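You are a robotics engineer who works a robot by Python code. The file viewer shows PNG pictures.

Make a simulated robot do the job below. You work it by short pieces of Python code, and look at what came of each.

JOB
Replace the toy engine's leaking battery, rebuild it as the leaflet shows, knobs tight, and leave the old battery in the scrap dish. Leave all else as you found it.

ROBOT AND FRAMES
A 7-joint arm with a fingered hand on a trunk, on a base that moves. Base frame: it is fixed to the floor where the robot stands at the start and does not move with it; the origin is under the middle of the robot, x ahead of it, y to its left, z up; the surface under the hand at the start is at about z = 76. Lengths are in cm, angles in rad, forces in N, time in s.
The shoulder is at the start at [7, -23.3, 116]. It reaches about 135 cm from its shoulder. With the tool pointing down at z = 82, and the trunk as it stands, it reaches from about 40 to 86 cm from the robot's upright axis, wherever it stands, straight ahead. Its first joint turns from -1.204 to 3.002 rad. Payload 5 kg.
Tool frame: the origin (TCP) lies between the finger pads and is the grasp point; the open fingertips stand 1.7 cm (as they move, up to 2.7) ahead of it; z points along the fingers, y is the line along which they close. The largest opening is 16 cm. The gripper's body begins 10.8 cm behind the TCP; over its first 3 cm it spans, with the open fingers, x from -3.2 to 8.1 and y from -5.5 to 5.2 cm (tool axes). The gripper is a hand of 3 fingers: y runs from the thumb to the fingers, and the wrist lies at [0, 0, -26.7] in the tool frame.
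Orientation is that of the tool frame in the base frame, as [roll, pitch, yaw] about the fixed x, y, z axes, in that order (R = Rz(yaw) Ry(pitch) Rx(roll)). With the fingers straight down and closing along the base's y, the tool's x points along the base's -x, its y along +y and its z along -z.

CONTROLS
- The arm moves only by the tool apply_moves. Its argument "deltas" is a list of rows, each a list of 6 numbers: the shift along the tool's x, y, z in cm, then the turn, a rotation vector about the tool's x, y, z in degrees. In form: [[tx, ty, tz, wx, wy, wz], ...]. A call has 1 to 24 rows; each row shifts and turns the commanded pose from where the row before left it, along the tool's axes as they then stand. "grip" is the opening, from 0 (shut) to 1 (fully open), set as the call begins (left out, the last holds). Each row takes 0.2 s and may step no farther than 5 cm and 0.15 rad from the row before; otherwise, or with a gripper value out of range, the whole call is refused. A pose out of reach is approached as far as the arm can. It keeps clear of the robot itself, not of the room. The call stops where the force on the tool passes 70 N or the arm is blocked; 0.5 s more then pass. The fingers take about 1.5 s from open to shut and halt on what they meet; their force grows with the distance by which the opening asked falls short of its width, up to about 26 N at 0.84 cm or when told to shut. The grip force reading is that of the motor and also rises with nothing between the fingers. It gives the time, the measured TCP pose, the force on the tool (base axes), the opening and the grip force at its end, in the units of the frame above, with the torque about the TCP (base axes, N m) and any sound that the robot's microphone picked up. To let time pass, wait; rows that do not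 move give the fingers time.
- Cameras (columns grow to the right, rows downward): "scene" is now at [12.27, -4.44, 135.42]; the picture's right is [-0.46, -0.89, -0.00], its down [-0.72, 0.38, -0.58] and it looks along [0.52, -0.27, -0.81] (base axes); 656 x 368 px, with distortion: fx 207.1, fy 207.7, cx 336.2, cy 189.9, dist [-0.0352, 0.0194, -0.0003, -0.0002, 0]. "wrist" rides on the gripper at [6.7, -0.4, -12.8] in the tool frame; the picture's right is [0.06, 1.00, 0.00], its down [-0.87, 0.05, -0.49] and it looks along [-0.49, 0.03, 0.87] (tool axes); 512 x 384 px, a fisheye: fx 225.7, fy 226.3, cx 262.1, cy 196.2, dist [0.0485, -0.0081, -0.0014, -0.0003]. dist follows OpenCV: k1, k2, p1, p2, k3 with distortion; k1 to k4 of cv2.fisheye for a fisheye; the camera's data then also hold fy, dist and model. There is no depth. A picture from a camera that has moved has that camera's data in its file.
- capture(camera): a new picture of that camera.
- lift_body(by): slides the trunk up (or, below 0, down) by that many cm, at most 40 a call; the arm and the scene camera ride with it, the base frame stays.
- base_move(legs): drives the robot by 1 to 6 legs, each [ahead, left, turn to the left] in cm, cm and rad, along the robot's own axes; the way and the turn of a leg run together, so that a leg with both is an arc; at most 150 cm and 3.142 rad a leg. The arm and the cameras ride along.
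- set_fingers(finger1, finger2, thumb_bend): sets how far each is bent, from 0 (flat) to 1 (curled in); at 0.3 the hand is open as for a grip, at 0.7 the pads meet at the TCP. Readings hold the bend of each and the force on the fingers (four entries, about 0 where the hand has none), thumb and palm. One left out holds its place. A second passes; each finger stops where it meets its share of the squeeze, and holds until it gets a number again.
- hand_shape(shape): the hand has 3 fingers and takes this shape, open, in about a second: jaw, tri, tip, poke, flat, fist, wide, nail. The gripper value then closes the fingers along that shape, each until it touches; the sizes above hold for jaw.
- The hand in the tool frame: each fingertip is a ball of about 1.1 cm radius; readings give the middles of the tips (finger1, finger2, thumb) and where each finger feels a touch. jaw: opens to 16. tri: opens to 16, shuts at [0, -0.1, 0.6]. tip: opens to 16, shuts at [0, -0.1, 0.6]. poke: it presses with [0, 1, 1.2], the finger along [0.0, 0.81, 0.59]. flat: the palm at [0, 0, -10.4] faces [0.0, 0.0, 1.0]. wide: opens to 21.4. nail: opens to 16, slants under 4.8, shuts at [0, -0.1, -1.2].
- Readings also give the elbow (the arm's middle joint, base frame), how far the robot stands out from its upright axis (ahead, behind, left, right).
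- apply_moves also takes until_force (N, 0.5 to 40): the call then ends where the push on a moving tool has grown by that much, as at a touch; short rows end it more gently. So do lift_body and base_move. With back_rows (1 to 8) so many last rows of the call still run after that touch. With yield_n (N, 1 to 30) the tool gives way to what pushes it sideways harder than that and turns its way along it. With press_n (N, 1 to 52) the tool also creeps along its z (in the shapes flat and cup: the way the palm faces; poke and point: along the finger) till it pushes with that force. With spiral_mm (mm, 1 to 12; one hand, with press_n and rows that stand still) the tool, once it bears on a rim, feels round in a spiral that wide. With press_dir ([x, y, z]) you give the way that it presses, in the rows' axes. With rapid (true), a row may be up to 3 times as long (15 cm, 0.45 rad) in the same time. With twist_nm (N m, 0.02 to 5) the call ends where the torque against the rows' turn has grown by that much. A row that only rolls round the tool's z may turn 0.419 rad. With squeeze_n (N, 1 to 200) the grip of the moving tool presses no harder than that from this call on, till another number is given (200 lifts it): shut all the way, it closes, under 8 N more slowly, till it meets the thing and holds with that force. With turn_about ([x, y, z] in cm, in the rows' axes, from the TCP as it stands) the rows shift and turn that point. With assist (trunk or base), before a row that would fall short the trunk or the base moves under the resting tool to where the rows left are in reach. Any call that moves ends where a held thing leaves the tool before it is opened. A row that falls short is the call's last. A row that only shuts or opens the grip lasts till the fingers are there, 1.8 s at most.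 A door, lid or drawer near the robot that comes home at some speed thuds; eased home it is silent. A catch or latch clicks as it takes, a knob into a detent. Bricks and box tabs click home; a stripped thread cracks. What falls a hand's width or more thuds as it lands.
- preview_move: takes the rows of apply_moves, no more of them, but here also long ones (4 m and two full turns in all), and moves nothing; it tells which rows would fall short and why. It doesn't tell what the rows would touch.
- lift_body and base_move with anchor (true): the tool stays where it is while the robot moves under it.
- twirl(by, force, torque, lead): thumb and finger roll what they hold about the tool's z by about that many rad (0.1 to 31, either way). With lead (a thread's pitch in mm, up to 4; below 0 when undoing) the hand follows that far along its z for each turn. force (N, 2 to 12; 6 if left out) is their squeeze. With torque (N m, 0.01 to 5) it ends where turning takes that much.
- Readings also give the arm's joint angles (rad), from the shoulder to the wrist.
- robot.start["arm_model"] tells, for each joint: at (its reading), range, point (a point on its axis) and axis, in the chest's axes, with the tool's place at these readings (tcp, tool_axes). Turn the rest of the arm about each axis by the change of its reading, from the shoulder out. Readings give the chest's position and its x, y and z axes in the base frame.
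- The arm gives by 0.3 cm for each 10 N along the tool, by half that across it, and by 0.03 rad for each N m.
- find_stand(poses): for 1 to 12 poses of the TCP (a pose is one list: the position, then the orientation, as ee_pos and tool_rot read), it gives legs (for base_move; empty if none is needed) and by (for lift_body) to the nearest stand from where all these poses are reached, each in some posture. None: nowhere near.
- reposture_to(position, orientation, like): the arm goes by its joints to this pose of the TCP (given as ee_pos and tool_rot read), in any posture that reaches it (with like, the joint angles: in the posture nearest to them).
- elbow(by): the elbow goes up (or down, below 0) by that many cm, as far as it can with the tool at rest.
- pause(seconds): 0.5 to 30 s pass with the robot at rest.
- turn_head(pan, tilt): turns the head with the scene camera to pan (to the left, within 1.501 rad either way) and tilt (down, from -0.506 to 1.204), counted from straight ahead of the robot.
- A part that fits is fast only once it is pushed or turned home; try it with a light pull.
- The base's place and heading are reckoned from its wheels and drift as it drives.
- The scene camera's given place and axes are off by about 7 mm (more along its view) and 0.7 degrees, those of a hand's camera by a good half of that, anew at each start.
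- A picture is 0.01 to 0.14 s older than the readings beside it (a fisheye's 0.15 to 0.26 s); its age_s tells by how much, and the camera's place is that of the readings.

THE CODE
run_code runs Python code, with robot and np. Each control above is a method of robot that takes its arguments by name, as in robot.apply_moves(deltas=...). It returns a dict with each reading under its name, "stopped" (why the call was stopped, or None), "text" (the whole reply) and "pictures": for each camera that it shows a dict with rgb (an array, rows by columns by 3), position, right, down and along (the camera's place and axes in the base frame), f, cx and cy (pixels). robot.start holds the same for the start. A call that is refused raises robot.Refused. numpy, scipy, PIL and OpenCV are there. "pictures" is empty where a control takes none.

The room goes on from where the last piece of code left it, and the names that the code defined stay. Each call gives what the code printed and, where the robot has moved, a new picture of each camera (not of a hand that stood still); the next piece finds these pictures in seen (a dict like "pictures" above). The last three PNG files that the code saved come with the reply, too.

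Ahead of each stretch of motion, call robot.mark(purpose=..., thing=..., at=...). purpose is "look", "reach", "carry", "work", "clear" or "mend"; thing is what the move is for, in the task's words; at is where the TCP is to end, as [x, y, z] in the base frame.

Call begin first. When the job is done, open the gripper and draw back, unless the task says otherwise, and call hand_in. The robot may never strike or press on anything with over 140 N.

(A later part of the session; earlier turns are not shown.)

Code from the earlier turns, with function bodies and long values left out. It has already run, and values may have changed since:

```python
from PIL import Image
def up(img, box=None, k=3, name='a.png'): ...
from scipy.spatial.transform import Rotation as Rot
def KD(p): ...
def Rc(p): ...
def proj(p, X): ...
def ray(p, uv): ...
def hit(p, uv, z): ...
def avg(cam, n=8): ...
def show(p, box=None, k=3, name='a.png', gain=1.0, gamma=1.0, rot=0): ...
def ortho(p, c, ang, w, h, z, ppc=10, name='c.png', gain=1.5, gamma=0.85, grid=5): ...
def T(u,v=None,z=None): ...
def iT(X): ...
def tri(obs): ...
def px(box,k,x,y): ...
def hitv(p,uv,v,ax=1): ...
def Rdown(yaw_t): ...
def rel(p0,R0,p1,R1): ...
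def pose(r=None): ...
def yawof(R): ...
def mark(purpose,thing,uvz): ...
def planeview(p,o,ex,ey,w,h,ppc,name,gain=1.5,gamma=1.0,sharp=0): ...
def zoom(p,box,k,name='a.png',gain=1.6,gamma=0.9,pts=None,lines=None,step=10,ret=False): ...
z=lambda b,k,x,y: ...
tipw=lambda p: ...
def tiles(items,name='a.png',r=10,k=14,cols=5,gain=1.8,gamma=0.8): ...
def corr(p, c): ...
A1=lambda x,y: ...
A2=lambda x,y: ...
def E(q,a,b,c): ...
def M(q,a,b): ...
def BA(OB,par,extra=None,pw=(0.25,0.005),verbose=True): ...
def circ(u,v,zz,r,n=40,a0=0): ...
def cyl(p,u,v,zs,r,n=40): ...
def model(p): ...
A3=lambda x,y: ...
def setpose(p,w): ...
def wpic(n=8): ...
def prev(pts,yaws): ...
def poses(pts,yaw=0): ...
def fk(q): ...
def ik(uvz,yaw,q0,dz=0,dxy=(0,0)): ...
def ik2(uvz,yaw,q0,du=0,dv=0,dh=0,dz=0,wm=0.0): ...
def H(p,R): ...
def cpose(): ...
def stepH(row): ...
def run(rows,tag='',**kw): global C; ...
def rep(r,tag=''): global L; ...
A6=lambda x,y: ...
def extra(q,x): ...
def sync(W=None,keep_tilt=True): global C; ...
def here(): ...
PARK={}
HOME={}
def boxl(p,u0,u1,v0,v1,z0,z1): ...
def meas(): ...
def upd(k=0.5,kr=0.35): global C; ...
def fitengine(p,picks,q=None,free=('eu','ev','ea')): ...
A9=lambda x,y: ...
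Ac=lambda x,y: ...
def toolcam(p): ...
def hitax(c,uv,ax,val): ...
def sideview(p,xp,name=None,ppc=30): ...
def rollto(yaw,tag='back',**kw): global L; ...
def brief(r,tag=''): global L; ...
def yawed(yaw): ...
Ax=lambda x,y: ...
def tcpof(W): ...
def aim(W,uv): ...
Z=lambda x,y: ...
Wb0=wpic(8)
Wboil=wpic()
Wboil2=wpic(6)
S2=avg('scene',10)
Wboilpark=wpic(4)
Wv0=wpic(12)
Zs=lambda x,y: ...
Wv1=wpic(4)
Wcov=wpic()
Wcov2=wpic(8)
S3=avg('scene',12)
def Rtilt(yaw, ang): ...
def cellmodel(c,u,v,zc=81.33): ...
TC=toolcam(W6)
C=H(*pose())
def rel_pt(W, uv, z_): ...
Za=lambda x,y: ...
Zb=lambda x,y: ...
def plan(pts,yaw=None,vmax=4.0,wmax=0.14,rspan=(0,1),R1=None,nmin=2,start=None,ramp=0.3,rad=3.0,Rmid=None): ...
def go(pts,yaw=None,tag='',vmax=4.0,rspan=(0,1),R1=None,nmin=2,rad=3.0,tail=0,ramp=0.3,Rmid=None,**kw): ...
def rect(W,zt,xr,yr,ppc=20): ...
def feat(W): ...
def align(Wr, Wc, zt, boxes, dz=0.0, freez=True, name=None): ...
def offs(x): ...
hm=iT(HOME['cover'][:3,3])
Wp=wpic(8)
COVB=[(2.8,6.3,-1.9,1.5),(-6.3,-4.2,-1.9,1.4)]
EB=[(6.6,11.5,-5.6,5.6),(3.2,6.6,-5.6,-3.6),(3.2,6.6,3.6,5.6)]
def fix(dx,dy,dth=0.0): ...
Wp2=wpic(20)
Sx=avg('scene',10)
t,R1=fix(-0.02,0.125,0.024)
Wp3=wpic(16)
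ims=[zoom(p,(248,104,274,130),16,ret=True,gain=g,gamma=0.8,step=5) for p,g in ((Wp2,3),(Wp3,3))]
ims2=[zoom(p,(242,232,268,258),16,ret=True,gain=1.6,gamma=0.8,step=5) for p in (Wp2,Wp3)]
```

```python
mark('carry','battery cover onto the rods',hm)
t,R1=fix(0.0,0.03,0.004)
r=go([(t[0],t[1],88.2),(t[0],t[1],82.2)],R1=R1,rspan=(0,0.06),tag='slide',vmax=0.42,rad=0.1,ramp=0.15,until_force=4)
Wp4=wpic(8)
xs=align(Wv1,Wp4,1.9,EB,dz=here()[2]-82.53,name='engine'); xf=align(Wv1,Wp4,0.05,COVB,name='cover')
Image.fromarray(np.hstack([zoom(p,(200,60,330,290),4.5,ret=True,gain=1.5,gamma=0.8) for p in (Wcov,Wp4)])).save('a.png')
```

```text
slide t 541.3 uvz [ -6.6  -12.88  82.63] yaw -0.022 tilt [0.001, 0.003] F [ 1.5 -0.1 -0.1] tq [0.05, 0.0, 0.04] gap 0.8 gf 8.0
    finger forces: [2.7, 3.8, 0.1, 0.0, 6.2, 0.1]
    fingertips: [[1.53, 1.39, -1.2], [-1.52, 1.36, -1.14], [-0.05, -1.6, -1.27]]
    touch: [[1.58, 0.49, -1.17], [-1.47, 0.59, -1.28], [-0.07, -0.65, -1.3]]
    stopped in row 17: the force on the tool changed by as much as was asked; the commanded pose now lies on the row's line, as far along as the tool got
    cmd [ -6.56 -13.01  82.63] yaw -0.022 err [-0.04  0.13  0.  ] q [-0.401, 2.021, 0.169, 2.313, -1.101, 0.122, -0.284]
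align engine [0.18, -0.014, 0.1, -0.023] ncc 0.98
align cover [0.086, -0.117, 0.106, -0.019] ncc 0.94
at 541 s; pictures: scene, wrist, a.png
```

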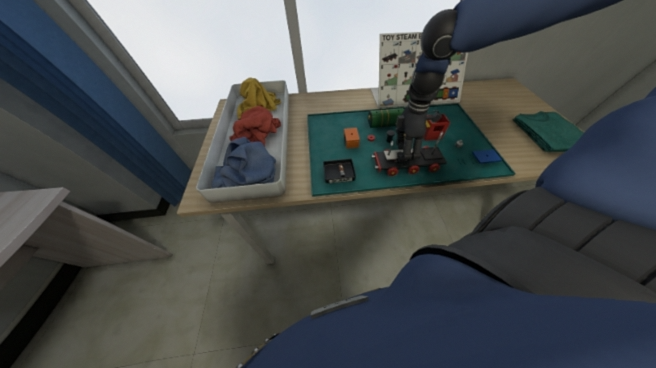

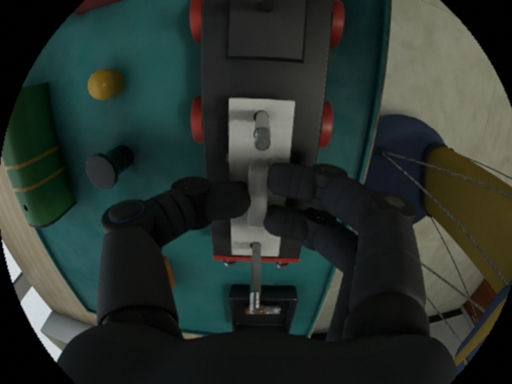

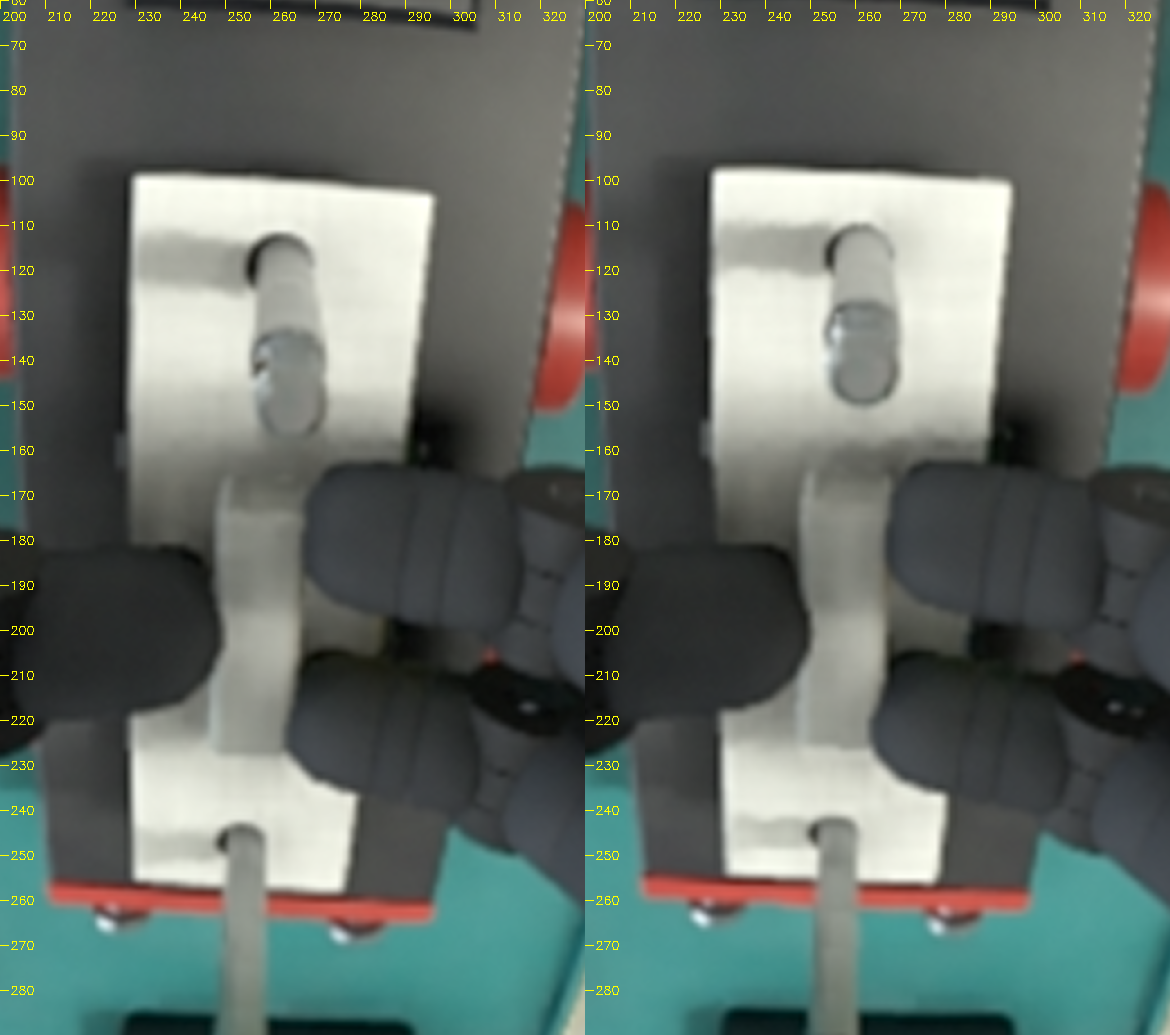

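```python
mark('clear','battery cover',(-6.55,-13,90))
run([[0]*6],'open',grip=0.14); upd(0.3)
Wcovdone=wpic(6); align(Wv1,Wcovdone,1.9,EB,dz=0.1,name='engine'); align(Wv1,Wcovdone,0.05,COVB,name='cover')
h=here(); pk=iT(PARK['boiler'][:3,3])
go([(h[0],h[1],86)],tag='up',vmax=1.6,ramp=0.45)
mark('reach','green boiler',pk)
go([(h[0],h[1],94),(pk[0],pk[1],93),(pk[0],pk[1],pk[2]+2)],R1=PARK['boiler'][:3,:3],tag='to boiler',rad=[3.5,6],rspan=(0.2,0.8),ramp=0.25,grip=0.44,vmax=3.3); upd()
Wp=wpic(6)
BOILB=[(3.2,8.0,-2.9,2.9),(-7,-2.5,-2.7,2.7)]
x=align(Wboilpark,Wp,-3.55,BOILB,dz=2,name='boiler below')
```

```text
open t 542.5 uvz [ -6.53 -12.93  82.58] yaw -0.024 tilt [0.001, 0.002] F [0.6 0.  0.1] tq [0.02, 0.02, 0.02] gap 2.21 gf 0.0
    mean force: [-0.16, -0.14, 0.61]
    finger forces: [0.2, 0.0, 0.0, 0.1, 0.1, 0.0]
    fingertips: [[1.55, 2.23, -1.15], [-1.47, 2.2, -1.16], [-0.1, -2.4, -1.35]]
    cmd [ -6.56 -13.01  82.63] yaw -0.022 err [ 0.03  0.08 -0.05] q [-0.401, 2.021, 0.168, 2.311, -1.101, 0.122, -0.284]
align engine [0.122, -0.008, 0.04, -0.024] ncc 0.98
align cover [0.048, -0.1, 0.019, -0.02] ncc 0.95
up t 543.8 uvz [ -6.59 -12.97  86.01] yaw -0.024 tilt [0.001, 0.002] F [ 0.8 -0.1  0.5] tq [0.01, -0.01, 0.03] gap 2.22 gf 0.1
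    finger forces: [0.0, 0.0, 0.1, 0.1, 0.1, 0.0]
    fingertips: [[1.55, 2.23, -1.15], [-1.47, 2.2, -1.16], [-0.1, -2.4, -1.35]]
    cmd [ -6.55 -12.98  86.  ] yaw -0.023 err [-0.04  0.01  0.01] q [-0.321, 2.032, 0.166, 2.321, -1.14, 0.185, -0.279]
to boiler t 547.3 uvz [-4.9  12.94 80.81] yaw 0.005 tilt [0.003, -0.005] F [-0.4 -0.6 -0.3] tq [0.02, 0.0, 0.01] gap 7.03 gf 0.1
    finger forces: [0.0, 0.0, 0.0, 0.0, 0.1, 0.1]
    fingertips: [[1.49, 4.58, 0.41], [-1.49, 4.59, 0.52], [-0.03, -4.72, 0.25]]
    cmd [-4.98 13.01 80.76] yaw 0.007 err [ 0.08 -0.06  0.05] q [-0.799, 2.264, 0.318, 1.686, -0.922, 0.387, -0.576]
align boiler below [0.058, -0.204, 2.144, -0.004] ncc 0.92
at 547 s; pictures: scene, wrist
```

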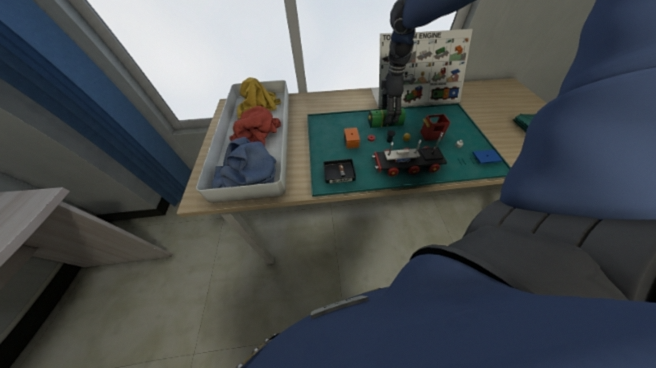

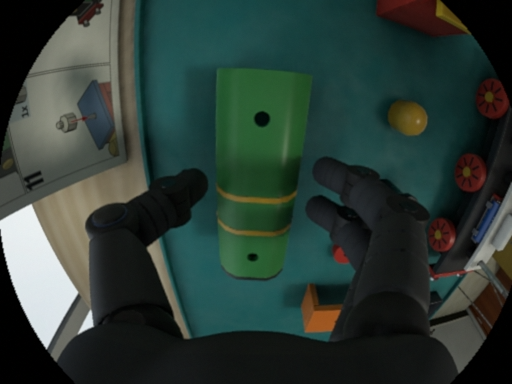

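```python
t,R1=fix(x[0],x[1]+0.03,x[3])
go([(t[0],t[1],here()[2]-x[2]+0.03)],R1=R1,tag='down',vmax=0.7)
run([[0]*6]*7,'grip',grip=0.0,squeeze_n=12); upd(0.3)
Wg=wpic(4); xi=align(Wboil2,Wg,-3.55,BOILB,name='in hand')
hm=iT(HOME['boiler'][:3,3]); h=here()
mark('carry','green boiler onto the rods',hm)
tx,ty=hm[0]-xi[0],hm[1]-0.05+xi[1]
go([(h[0],h[1],94),(tx,ty,96.5),(tx,ty,86.0)],R1=Rdown(0.004+xi[3]),tag='carry',rad=[8,3.5],vmax=3.2,ramp=0.3,rspan=(0.1,0.6)); upd()
Wp=wpic(8)
xi=align(Wboil,Wp,-3.55,BOILB,name='in hand vs seated')
EB2=[(8.2,12.5,-5.6,5.6),(3.2,8.2,-5.6,-4.3),(3.2,8.2,4.3,5.6)]
xe=align(Wboil,Wp,2.25,EB2,dz=3.1,name='engine vs seated')
xe2=align(Wboil2,Wp,5.35,EB2,dz=0,name='engine vs lifted')
Image.fromarray(np.hstack([zoom(p,(190,0,340,310),3.8,ret=True,gain=1.7,gamma=0.8) for p in (Wboil2,Wp)])).save('a.png')
```

```text
down t 548.4 uvz [-5.   13.19 78.59] yaw 0.013 tilt [0.005, -0.004] F [ 0.4 -0.   0.1] tq [-0.03, 0.0, 0.0] gap 7.03 gf 0.0
    finger forces: [0.1, 0.0, 0.1, 0.0, 0.0, 0.1]
    fingertips: [[1.49, 4.58, 0.41], [-1.49, 4.59, 0.52], [-0.03, -4.72, 0.25]]
    cmd [-4.88 13.15 78.67] yaw 0.010 err [-0.12  0.04 -0.08] q [-0.84, 2.267, 0.321, 1.672, -0.894, 0.375, -0.579]
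grip t 550.8 uvz [-5.09 13.36 78.54] yaw 0.013 tilt [0.005, -0.004] F [-0.1  0.1 -0.5] tq [-0.03, 0.0, -0.01] gap 5.3 gf 11.5
    mean force: [-0.08, -0.27, 0.22]
    finger forces: [4.8, 4.9, 0.1, 0.1, 9.9, 0.1]
    fingertips: [[1.52, 3.61, -0.77], [-1.53, 3.63, -0.78], [0.02, -3.91, -0.69]]
    touch: [[1.5, 2.76, -0.78], [-1.5, 2.81, -0.93], [0.02, -2.86, -0.55]]
    cmd [-4.88 13.15 78.67] yaw 0.010 err [-0.21  0.21 -0.13] q [-0.841, 2.269, 0.321, 1.672, -0.894, 0.375, -0.579]
align in hand [0.08, -0.087, -0.327, -0.005] ncc 0.65
carry t 555.1 uvz [ -6.49 -12.92  85.86] yaw 0.003 tilt [0.001, -0.002] F [-0.2  0.8 -1.4] tq [0.0, 0.01, -0.04] gap 5.35 gf 11.7
    finger forces: [5.4, 5.3, 0.0, 0.0, 10.7, 0.0]
    fingertips: [[1.49, 3.75, -0.84], [-1.47, 3.65, -0.8], [0.05, -3.83, -0.69]]
    touch: [[1.54, 2.92, -0.76], [-1.46, 2.93, -0.82], [0.0, -2.79, -0.74]]
    cmd [ -6.57 -12.94  86.  ] yaw -0.001 err [ 0.09  0.01 -0.14] q [-0.325, 2.03, 0.162, 2.318, -1.138, 0.183, -0.311]
align in hand vs seated [-0.459, 0.132, 0.004, 0.002] ncc 0.30
align engine vs seated [-0.198, -0.176, 3.272, 0.0] ncc 0.82
align engine vs lifted [-0.09, -0.182, 0.324, -0.002] ncc 0.87
at 555 s; pictures: scene, wrist, a.png
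```

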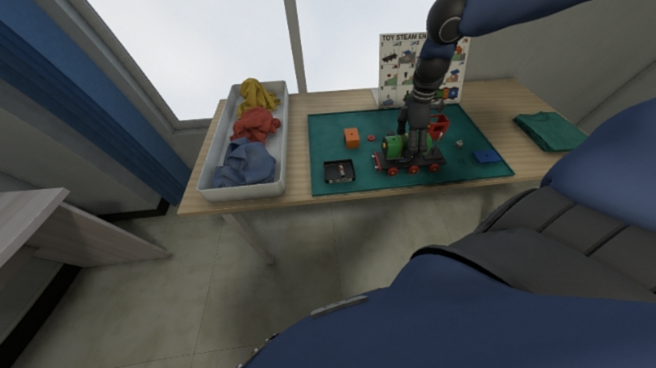

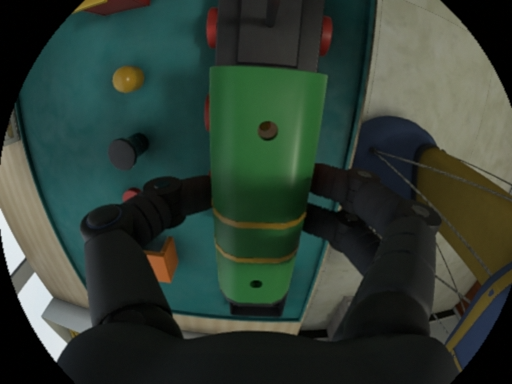

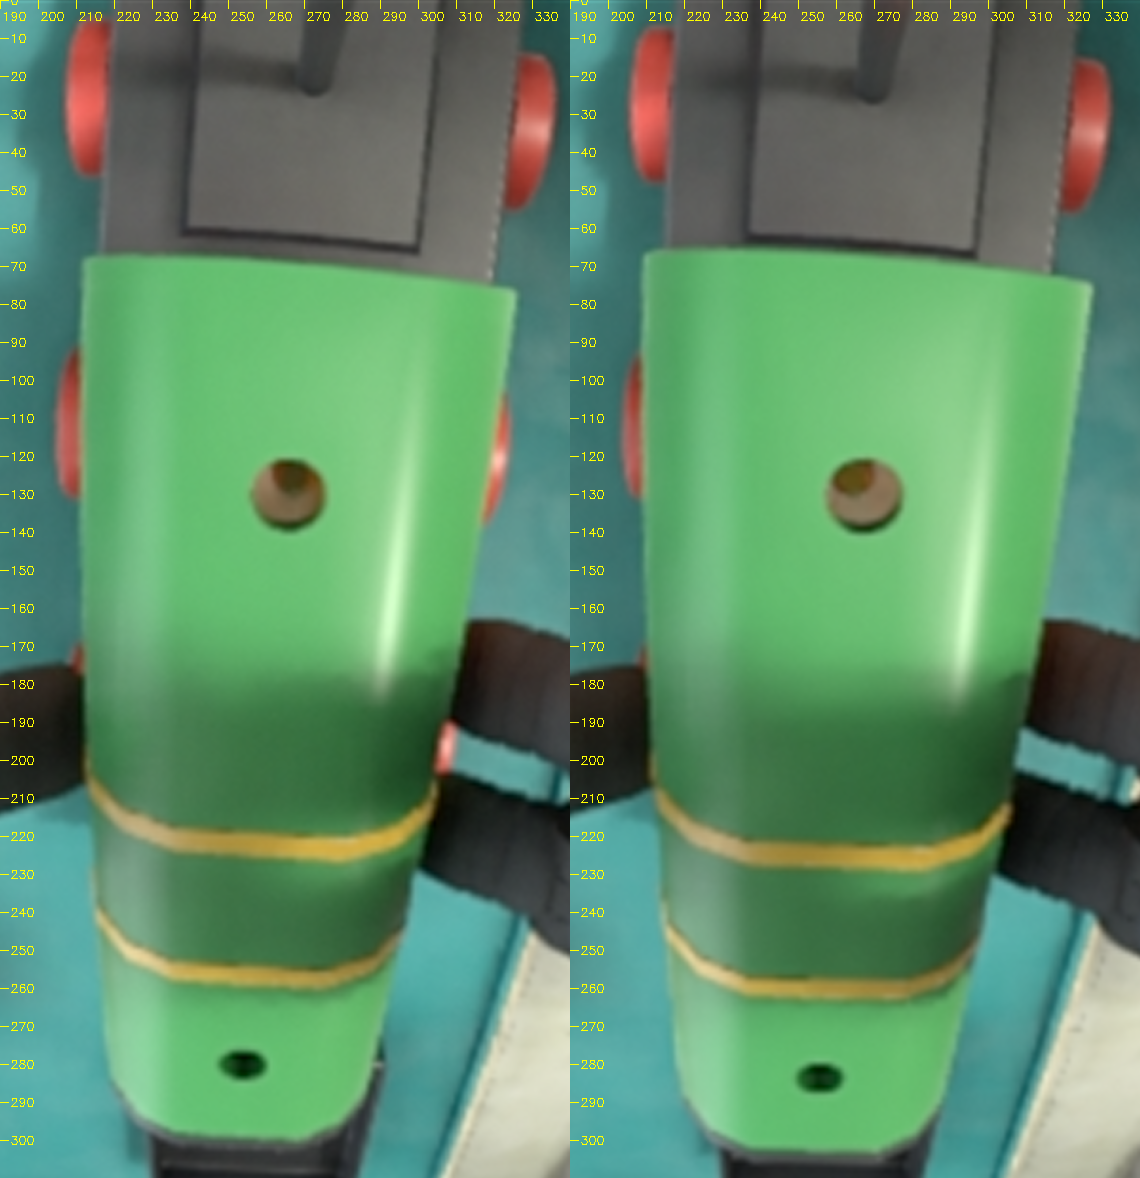

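```python
Wp=wpic(12)
a=zoom(Wp,(225,95,305,175),8,ret=True,gain=1.8); b=zoom(Wboil2,(225,95,305,175),8,ret=True,gain=1.8)
Image.fromarray(np.hstack([a,b])).save('a.png')
zoom(Wp,(0,0,512,384),2.2,'b.png',step=50)
print(here(),tcpof(Wp),tcpof(Wboil2),tcpof(Wboil))
```

```text
[ -6.53 -12.93  85.93] [ -6.5  -12.93  85.86] [ -6.54 -12.83  86.03] [ -6.55 -12.79  82.89]
at 555 s; pictures: a.png, b.png
```

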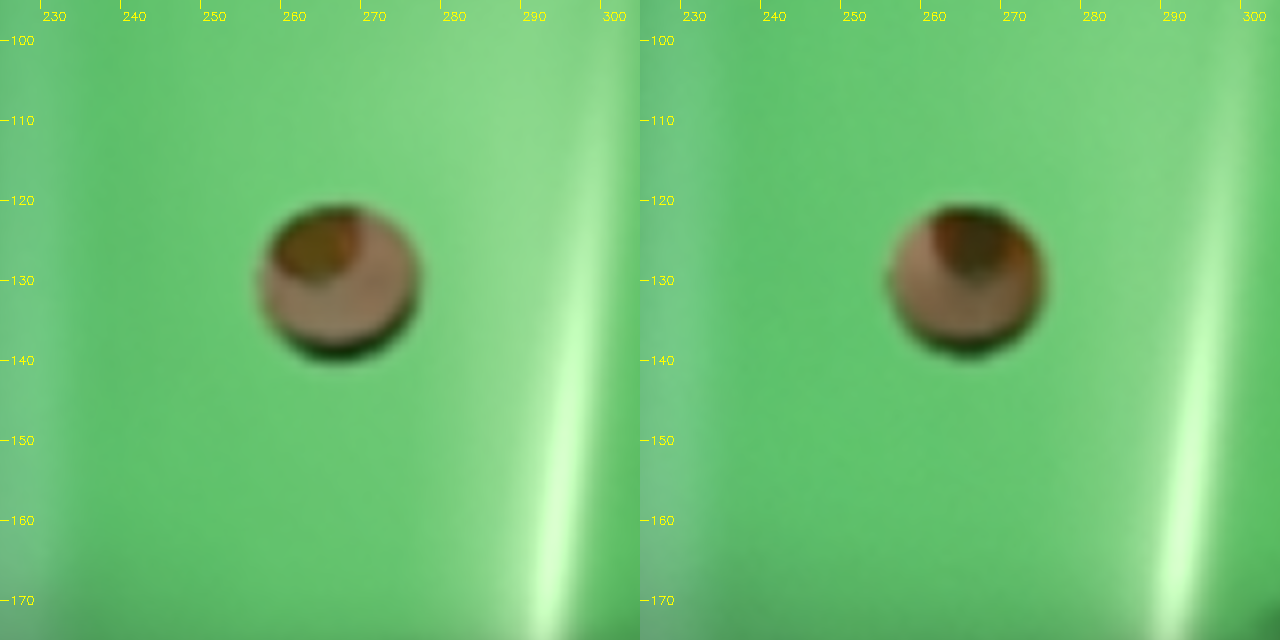

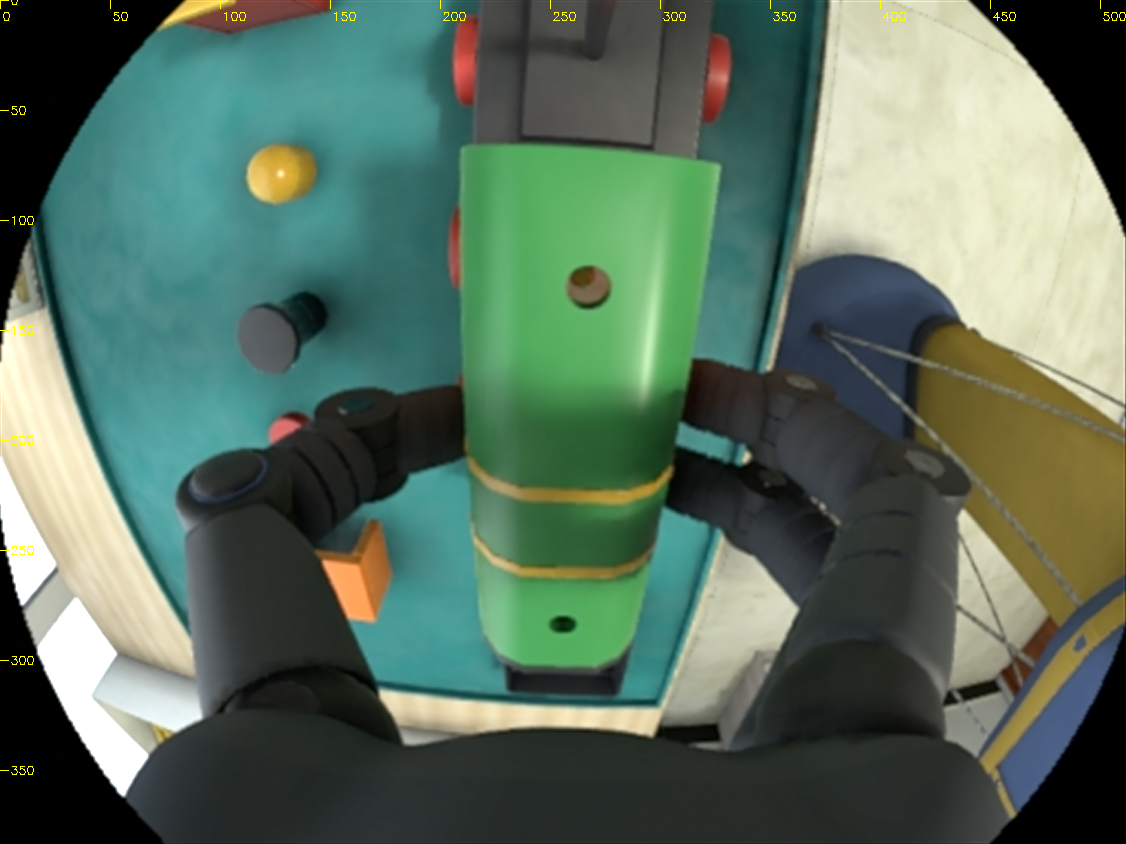

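```python
a=zoom(Wp,(225,255,295,325),9,ret=True,gain=2.0); b=zoom(Wboil2,(225,255,295,325),9,ret=True,gain=2.0)
Image.fromarray(np.hstack([a,b])).save('a.png')
for z_ in (-3.55,-3.7,-3.8):
    print(z_,'now',hitax(TC,[267.3,130.3],2,z_),hitax(TC,[255.7,283.6],2,z_))
print('ref',hitax(TC,[265.8,129.8],2,-3.55),hitax(TC,[254,280.1],2,-3.55))
for z_ in (-2.2,-2.5):
    print('tip now',hitax(TC,[264.3,125],2,z_),'ref',hitax(TC,[266.5,125],2,z_))
x=align(Wboil2,Wp,5.4,EB2,dz=0,name='eng')
```

```text
-3.55 now [ 4.86  0.06 -3.55] [-5.14  0.1  -3.55]
-3.7 now [ 4.89  0.06 -3.7 ] [-4.95  0.1  -3.7 ]
-3.8 now [ 4.91  0.05 -3.8 ] [-4.82  0.09 -3.8 ]
ref [ 4.87 -0.01 -3.55] [-4.78 -0.03 -3.55]
tip now [ 4.8  -0.06 -2.2 ] ref [ 4.8   0.05 -2.2 ]
tip now [ 4.86 -0.06 -2.5 ] ref [ 4.87  0.04 -2.5 ]
align eng [-0.09, -0.186, 0.324, -0.002] ncc 0.87
at 555 s; pictures: a.png
```

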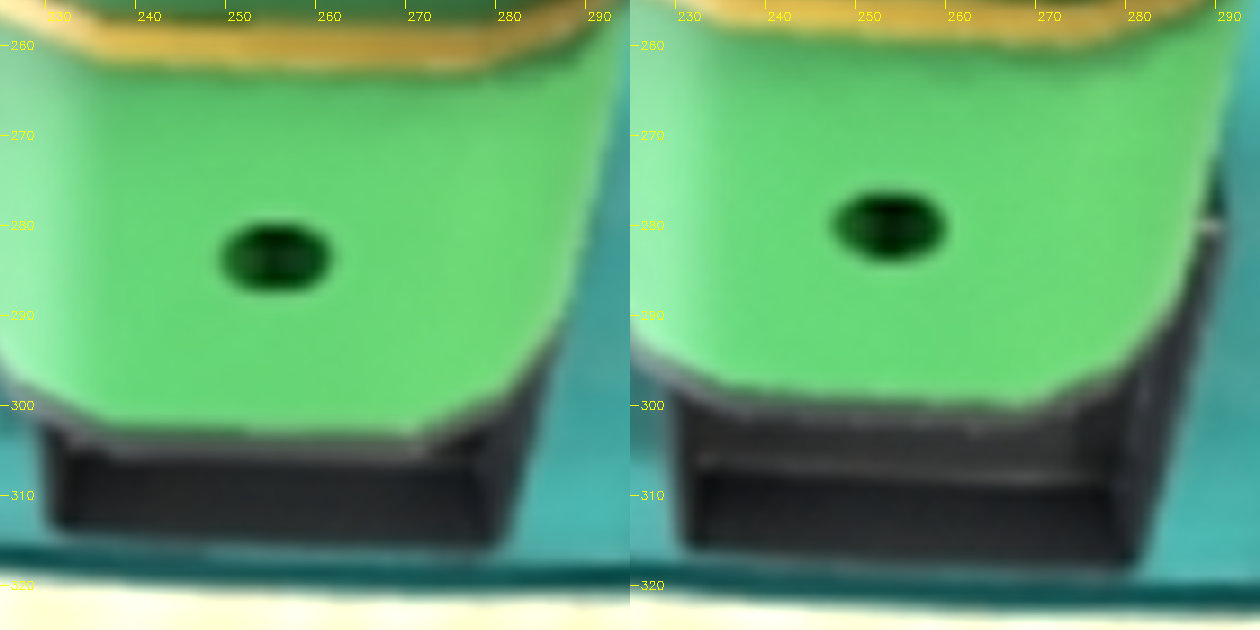

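```python
t,R=fix(-0.05,-0.21,0.003); t[2]=85.3
go([t],R1=R,tag='boil adj',until_force=4,nmin=3)
Wp=wpic(12)
a=zoom(Wp,(225,95,305,175),8,ret=True,gain=1.8); b=zoom(Wp,(225,255,305,335),8,ret=True,gain=2.0)
Image.fromarray(np.hstack([a,b])).save('a.png')
x=align(Wboil2,Wp,5.4,EB2,dz=-0.5,name='eng'); print(tcpof(Wp))
```

```text
boil adj t 556.1 uvz [ -6.54 -12.67  85.27] yaw -0.005 tilt [-0.0, -0.002] F [ 0.2 -0.5 -1.8] tq [0.01, 0.01, 0.01] gap 5.35 gf 11.5
    finger forces: [5.4, 5.4, 0.0, 0.0, 10.6, 0.1]
    fingertips: [[1.49, 3.75, -0.84], [-1.47, 3.65, -0.8], [0.05, -3.83, -0.69]]
    touch: [[1.54, 2.91, -0.92], [-1.51, 2.89, -0.8], [0.03, -2.82, -0.69]]
    cmd [ -6.58 -12.72  85.3 ] yaw -0.003 err [ 0.04  0.05 -0.03] q [-0.347, 2.035, 0.169, 2.313, -1.126, 0.176, -0.302]
align eng [0.034, -0.032, -0.622, -0.008] ncc 0.98
[ -6.59 -12.65  85.3 ]
at 556 s; pictures: scene, wrist, a.png
```

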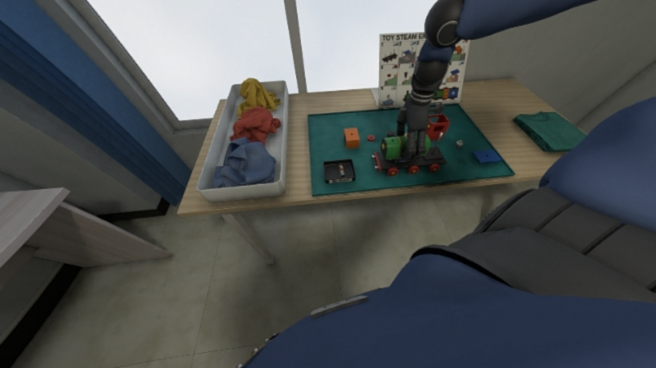

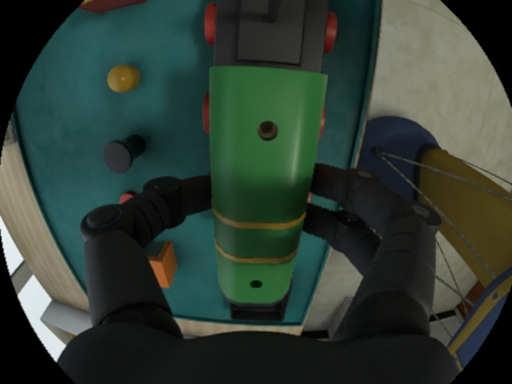

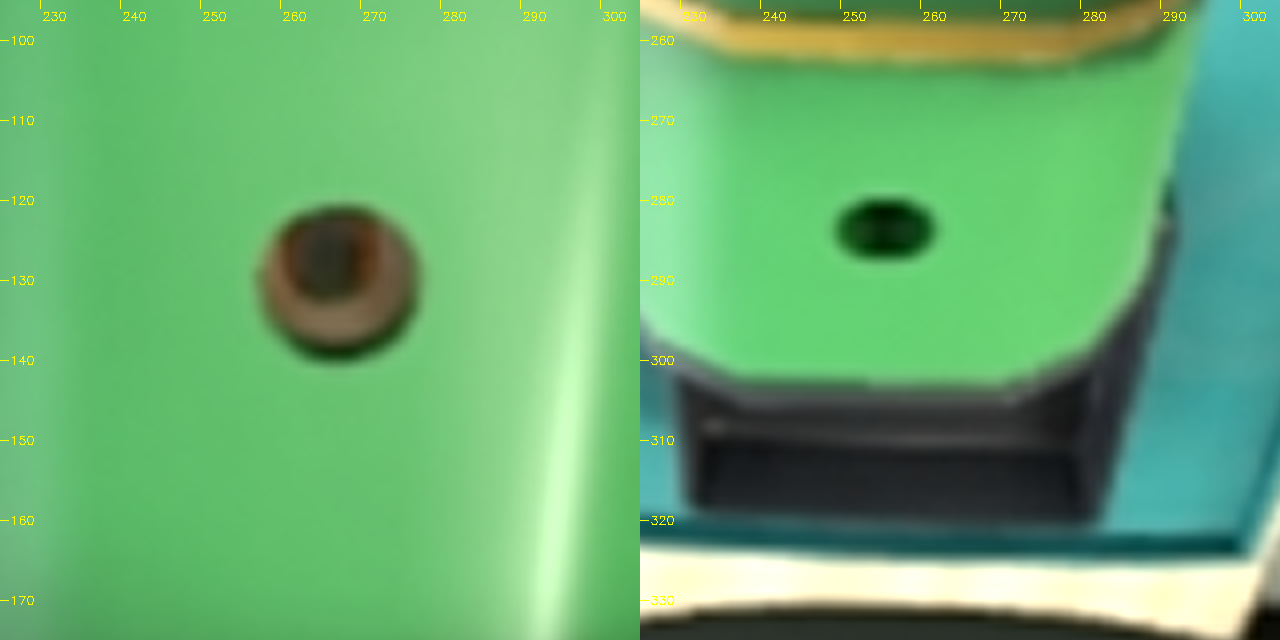

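```python
t,R=fix(0,-0.06,0); 
p1=np.array([t[0],t[1],84.9]); p2=np.array([t[0],t[1],82.3])
mark('carry','green boiler onto the rods',[t[0],t[1],82.7])
r=go([p1,p2],R1=R,tag='boil down',until_force=4,vmax=0.4,rad=0.2)
Wp=wpic(8)
x=align(Wboil,Wp,2.3,EB,dz=0,name='eng'); print(tcpof(Wp))
a=zoom(Wp,(170,0,370,340),3,ret=True,gain=1.8,step=20); b=zoom(Wboil,(170,0,370,340),3,ret=True,gain=1.8,step=20)
Image.fromarray(np.hstack([a,b])).save('a.png')
```

```text
boil down t 558.4 uvz [ -6.5  -12.74  83.22] yaw -0.005 tilt [-0.0, -0.003] F [-0.7  0.9 -0.2] tq [0.0, 0.03, -0.01] gap 5.36 gf 12.1
    finger forces: [5.6, 5.2, 0.0, 0.0, 10.9, 0.0]
    fingertips: [[1.49, 3.75, -0.84], [-1.47, 3.65, -0.8], [-0.01, -3.72, -0.81]]
    touch: [[1.56, 2.94, -0.89], [-1.46, 2.89, -0.74], [0.05, -2.81, -0.71]]
    stopped in row 9: the force on the tool changed by as much as was asked; the commanded pose now lies on the row's line, as far along as the tool got
    cmd [ -6.58 -12.66  83.22] yaw -0.003 err [ 0.08 -0.08  0.  ] q [-0.391, 2.026, 0.166, 2.306, -1.101, 0.14, -0.307]
align eng [-0.042, 0.087, 0.19, -0.011] ncc 0.84
[ -6.51 -12.7   83.23]
at 558 s; pictures: scene, wrist, a.png
```

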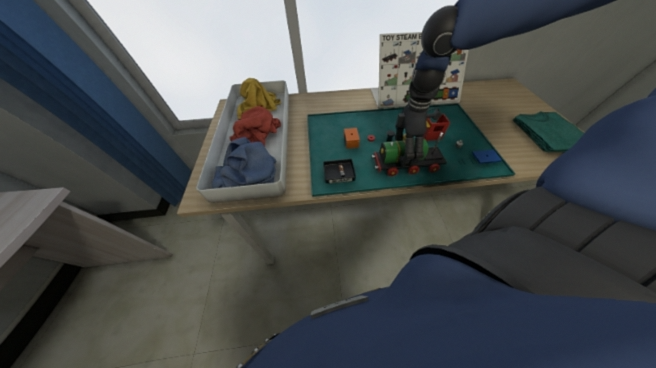

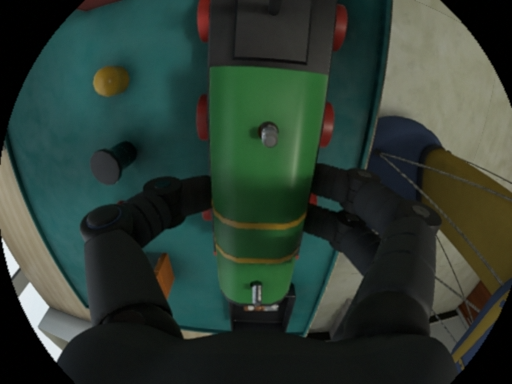

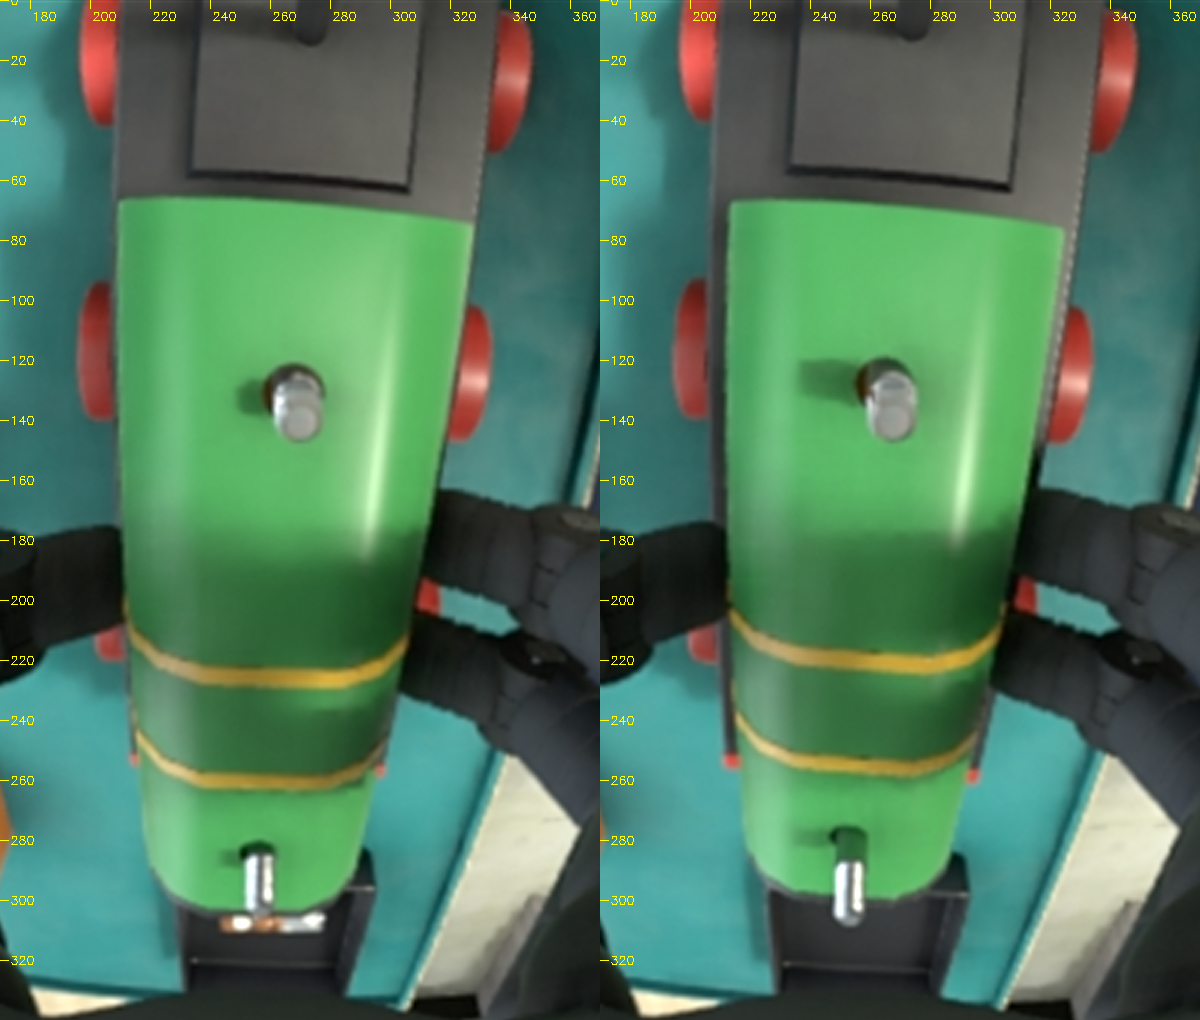

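```python
h=here(); 
r=go([[h[0]+0.03,h[1]-0.03,82.3]],tag='boil down',until_force=4,vmax=0.2,tail=0)
r=rep(robot.pause(seconds=0.5),'rest')
Wp=wpic(8)
x=align(Wboil,Wp,2.3,EB,dz=0,name='eng'); print(tcpof(Wp))
a=zoom(Wp,(170,0,370,340),3,ret=True,gain=1.8,step=20); b=zoom(Wboil,(170,0,370,340),3,ret=True,gain=1.8,step=20)
Image.fromarray(np.hstack([a,b])).save('a.png')
```

```text
boil down t 559.4 uvz [ -6.48 -12.73  83.22] yaw -0.005 tilt [-0.0, -0.002] F [-2.2 -0.2  0.7] tq [0.02, 0.04, -0.04] gap 5.35 gf 11.5
    finger forces: [5.6, 5.2, 0.0, 0.0, 11.1, 0.1]
    fingertips: [[1.49, 3.75, -0.84], [-1.47, 3.65, -0.8], [-0.01, -3.72, -0.81]]
    touch: [[1.47, 2.9, -0.83], [-1.41, 2.82, -0.74], [-0.01, -2.82, -0.69]]
    stopped in row 3: the force on the tool changed by as much as was asked; the commanded pose now lies on the row's line, as far along as the tool got
    cmd [ -6.58 -12.66  83.21] yaw -0.003 err [ 0.09 -0.07  0.01] q [-0.391, 2.026, 0.166, 2.306, -1.101, 0.14, -0.307]
rest t 559.9 uvz [ -6.48 -12.73  83.22] yaw -0.005 tilt [-0.0, -0.002] F [-1.8  0.4  0.2] tq [0.0, 0.06, 0.03] gap 5.35 gf 11.3
    mean force: [0.82, 1.35, 0.92]
    finger forces: [5.7, 5.2, 0.1, 0.0, 11.1, 0.0]
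    fingertips: [[1.49, 3.75, -0.84], [-1.47, 3.65, -0.8], [-0.01, -3.72, -0.81]]
    touch: [[1.51, 2.86, -0.81], [-1.54, 2.91, -0.8], [-0.02, -2.82, -0.66]]
align eng [-0.063, 0.099, 0.2, -0.011] ncc 0.85
[ -6.49 -12.69  83.23]
at 560 s; pictures: scene, wrist, a.png
```

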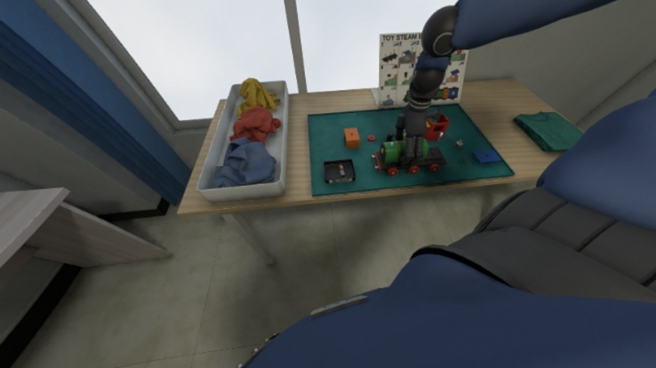

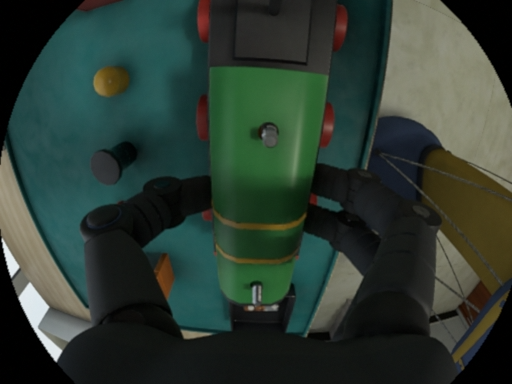

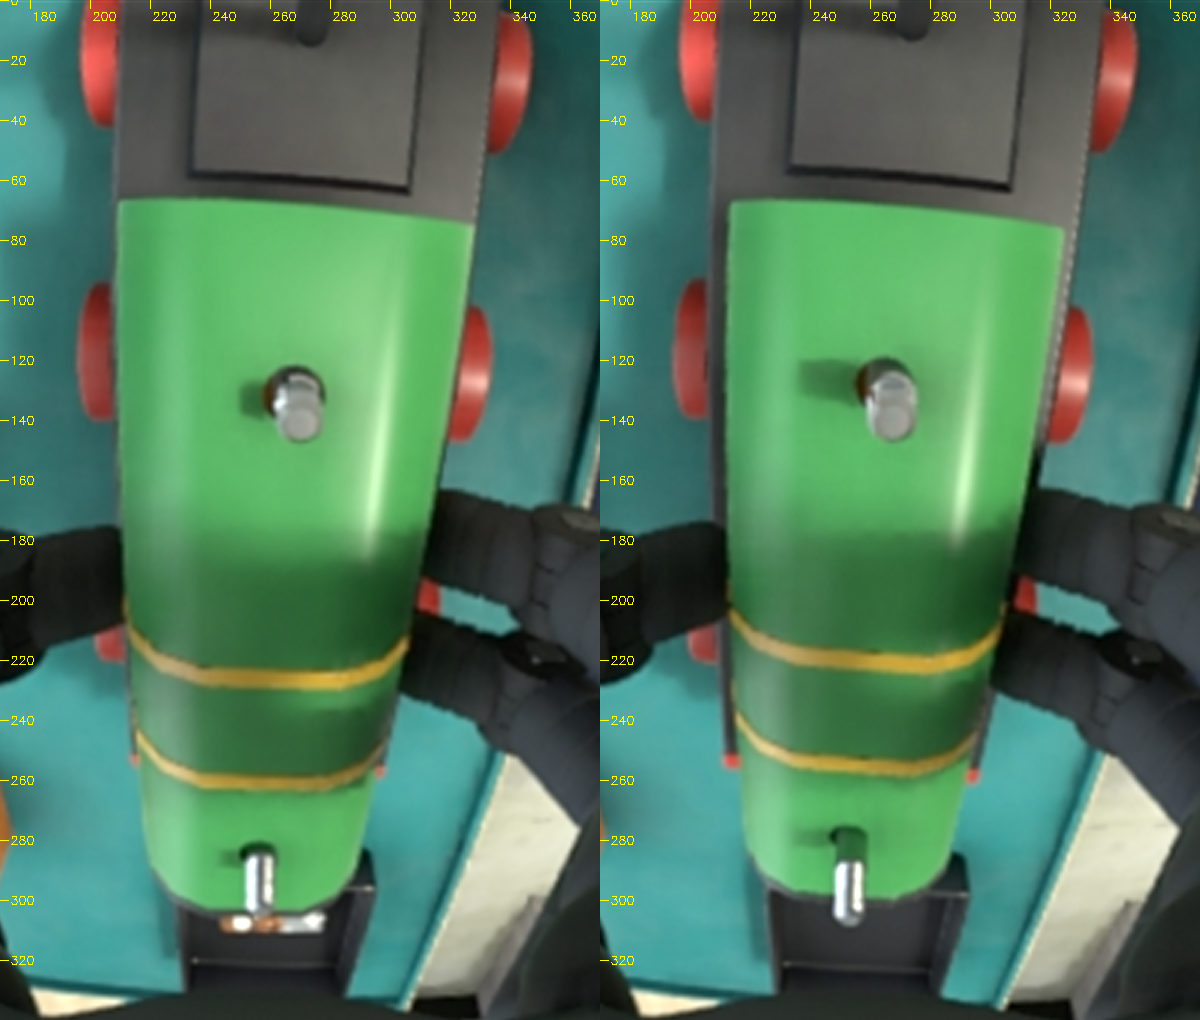

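```python
names=[k for k,v in list(globals().items()) if isinstance(v,dict) and 'rgb' in v]
for k in names:
    v=globals()[k]
    try: print(k, v['model'], np.round(tcpof(v),2) if 'tool' in v else '')
    except Exception as e: print(k,'?')
S=avg('scene',16)
zoom(S,(360,115,460,185),11,'a.png',gain=2.0)
```

```text
c fisheye [ 18.2  -14.46  81.  ]
p fisheye [ -1.82 -12.97  89.53]
sc radial 
wr fisheye 
S0 radial 
W0 fisheye [31.09 13.08 99.24]
W1 fisheye [ 14.96   8.95 106.22]
W2 fisheye [  6.22 -12.04 100.9 ]
c0 fisheye [31.1  12.69 99.66]
c1 fisheye [ 15.04   8.56 106.64]
c2 fisheye [  6.59 -12.17 101.32]
cs radial 
W3 fisheye [  4.72 -12.78  93.94]
c3 fisheye [  4.78 -12.55  94.03]
W3b fisheye [  4.71 -12.78  93.94]
W4 fisheye [  4.35 -12.76  91.64]
c4 fisheye [  4.44 -12.73  91.7 ]
W fisheye [  4.35 -12.76  91.64]
Wa fisheye [  4.86 -12.74  91.82]
W5 fisheye [  4.75 -12.9   91.89]
c5 fisheye [  5.06 -12.89  92.2 ]
W6 fisheye [  4.81 -12.98  92.75]
c6 fisheye [  4.61 -12.64  93.16]
W7 fisheye [21.03 -5.33 78.44]
c7 fisheye [21.43 -5.33 78.86]
S1 radial 
W8 fisheye [20.98 -5.37 81.89]
W9 fisheye [  4.39 -12.9   95.81]
c9 fisheye [  4.76 -13.04  96.23]
Wroof fisheye [  4.77 -12.89  90.5 ]
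Wroof2 fisheye [  4.67 -12.96  92.58]
Wp fisheye [ -6.49 -12.69  83.23]
Wbat fisheye [ 28.07 -13.44  78.67]
Wroofpark fisheye [ 28.01 -13.46  78.52]
Wcab0 fisheye [  4.79 -13.    94.45]
Wcab fisheye [  4.85 -12.98  84.43]
Wcab2 fisheye [  5.03 -12.84  86.4 ]
TC fisheye [-15.43 -66.43 -25.93]
Sx radial 
csx radial 
Wcabpark fisheye [12.06  2.06 80.45]
Wd0 fisheye [ -1.48 -12.92  93.73]
Wd1 fisheye [ -1.59 -12.79  89.43]
Wd2 fisheye [ -1.82 -12.97  89.53]
Wdome_off fisheye [ -1.5  -13.    90.05]
Wdomepark fisheye [ 0.84  1.03 78.62]
Wc0 fisheye [-11.68 -12.89  94.73]
cc fisheye [ -1.48 -12.76  89.95]
Wc1 fisheye [-11.35 -13.    89.28]
Wc2 fisheye [-11.41 -12.98  89.75]
Wc3 fisheye [-11.42 -12.95  90.36]
Wchimpark fisheye [-6.42  0.92 78.49]
Wr0 fisheye [-11.22 -12.95  92.98]
Wr1 fisheye [-11.68 -13.01  90.  ]
Wr2 fisheye [-11.47 -12.97  85.75]
Wring fisheye [-11.52 -12.93  86.32]
Wring2 fisheye [-11.42 -13.08  89.02]
Wringpark fisheye [-14.03   2.98  76.52]
Wt0 fisheye [ -1.78 -12.98  92.59]
Wtank fisheye [ -1.78 -12.95  86.19]
Wtank2 fisheye [ -1.72 -12.84  88.9 ]
Wtankpark fisheye [-22.43   2.11  79.94]
Wb0 fisheye [ -6.52 -12.97  91.82]
Wboil fisheye [ -6.55 -12.79  82.89]
Wboil2 fisheye [ -6.54 -12.83  86.03]
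S2 radial 
Wboilpark fisheye [-5.   13.09 78.77]
Wv0 fisheye [ -6.73 -12.73  89.37]
cs2 radial 
Wv1 fisheye [ -6.54 -12.85  82.54]
Wcov fisheye [ -6.4  -12.95  82.55]
Wcov2 fisheye [ -6.41 -12.92  89.77]
S3 radial 
Wcovpark fisheye [-22.05  15.    76.99]
Wk0 fisheye [ -6.29 -13.98  86.03]
cs3 radial 
Wk1 fisheye [ -6.48 -14.52  85.96]
ck0 fisheye [ -5.92 -14.11  86.46]
Wk2 fisheye [ -6.66 -14.7   82.89]
Wk3 fisheye [ -6.69 -14.71  82.92]
Wk4 fisheye [ -6.64 -14.82  83.38]
Wk5 fisheye [ -6.49 -14.3   83.22]
Wk6 fisheye [ -6.53 -14.09  80.98]
Wk7 fisheye [ -6.62 -14.03  81.11]
Wk8 fisheye [ -6.69 -14.02  83.01]
ca fisheye [-11.62 -12.6   90.77]
cb fisheye [-11.31 -13.15  90.42]
Wq fisheye [-29.11 -13.89  80.34]
Wq2 fisheye [-29.13 -14.03  78.6 ]
cb_ fisheye [ 28.44 -13.57  79.09]
Wn0 fisheye [ 18.34 -14.09  80.58]
Wn1 fisheye [ 18.61 -13.73  76.8 ]
Wn2 fisheye [ -6.02 -13.99  84.27]
Wn3 fisheye [ -6.42 -14.14  82.27]
Wn4 fisheye [ -6.45 -14.09  81.56]
Wn5 fisheye [ -6.37 -14.15  81.02]
Wn6 fisheye [ -6.33 -14.2   86.51]
Wp2 fisheye [ -6.44 -12.76  88.47]
Wp3 fisheye [ -6.57 -12.97  88.4 ]
Wp4 fisheye [ -6.56 -12.88  82.65]
Wcovdone fisheye [ -6.5  -12.91  82.6 ]
Wg fisheye [-5.07 13.34 78.55]
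at 560 s; pictures: a.png
```

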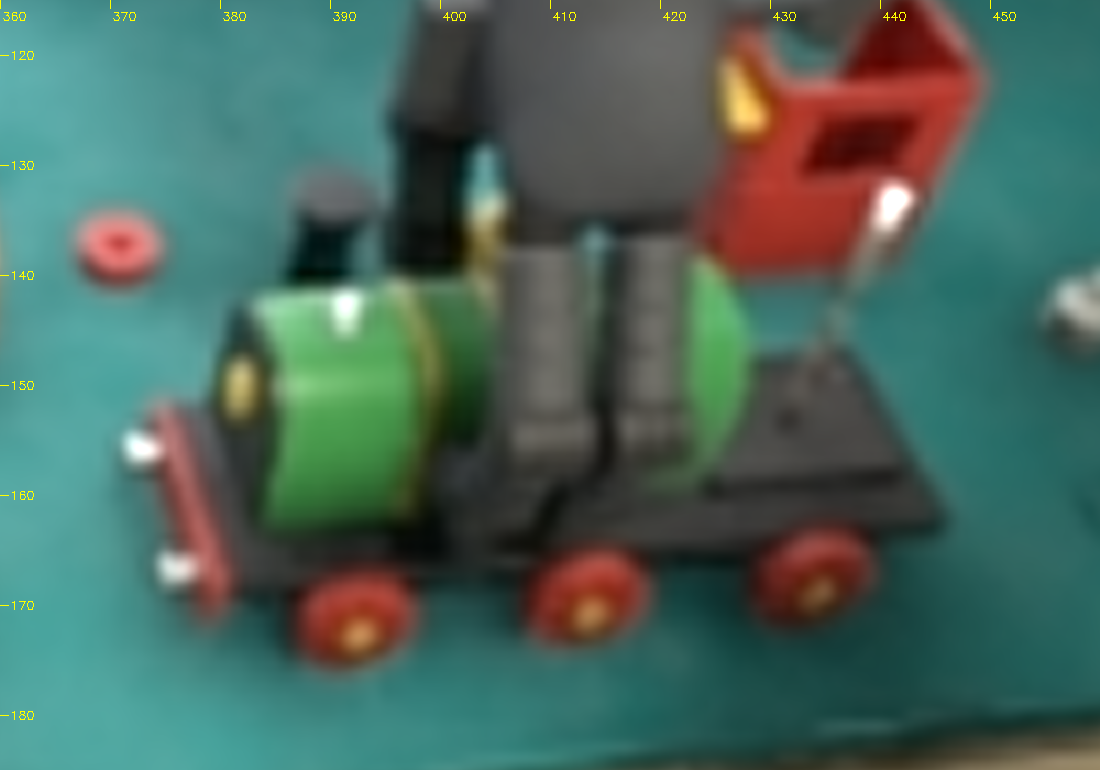

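```python
ims=[zoom(w,(170,0,370,340),2.6,ret=True,gain=2.2,step=20) for w in (Wv0,Wcov,Wcovdone)]
Image.fromarray(np.hstack(ims)).save('a.png')
ims=[zoom(w,(360,115,460,185),7,ret=True,gain=2.2) for w in (S2,S3,S)]
Image.fromarray(np.vstack(ims)).save('b.png')
ims=[zoom(w,(170,0,370,340),2.6,ret=True,gain=2.2,step=20) for w in (Wb0,Wboilpark,Wg)]
Image.fromarray(np.hstack(ims)).save('c.png')
```

```text
at 560 s; pictures: a.png, b.png, c.png
```

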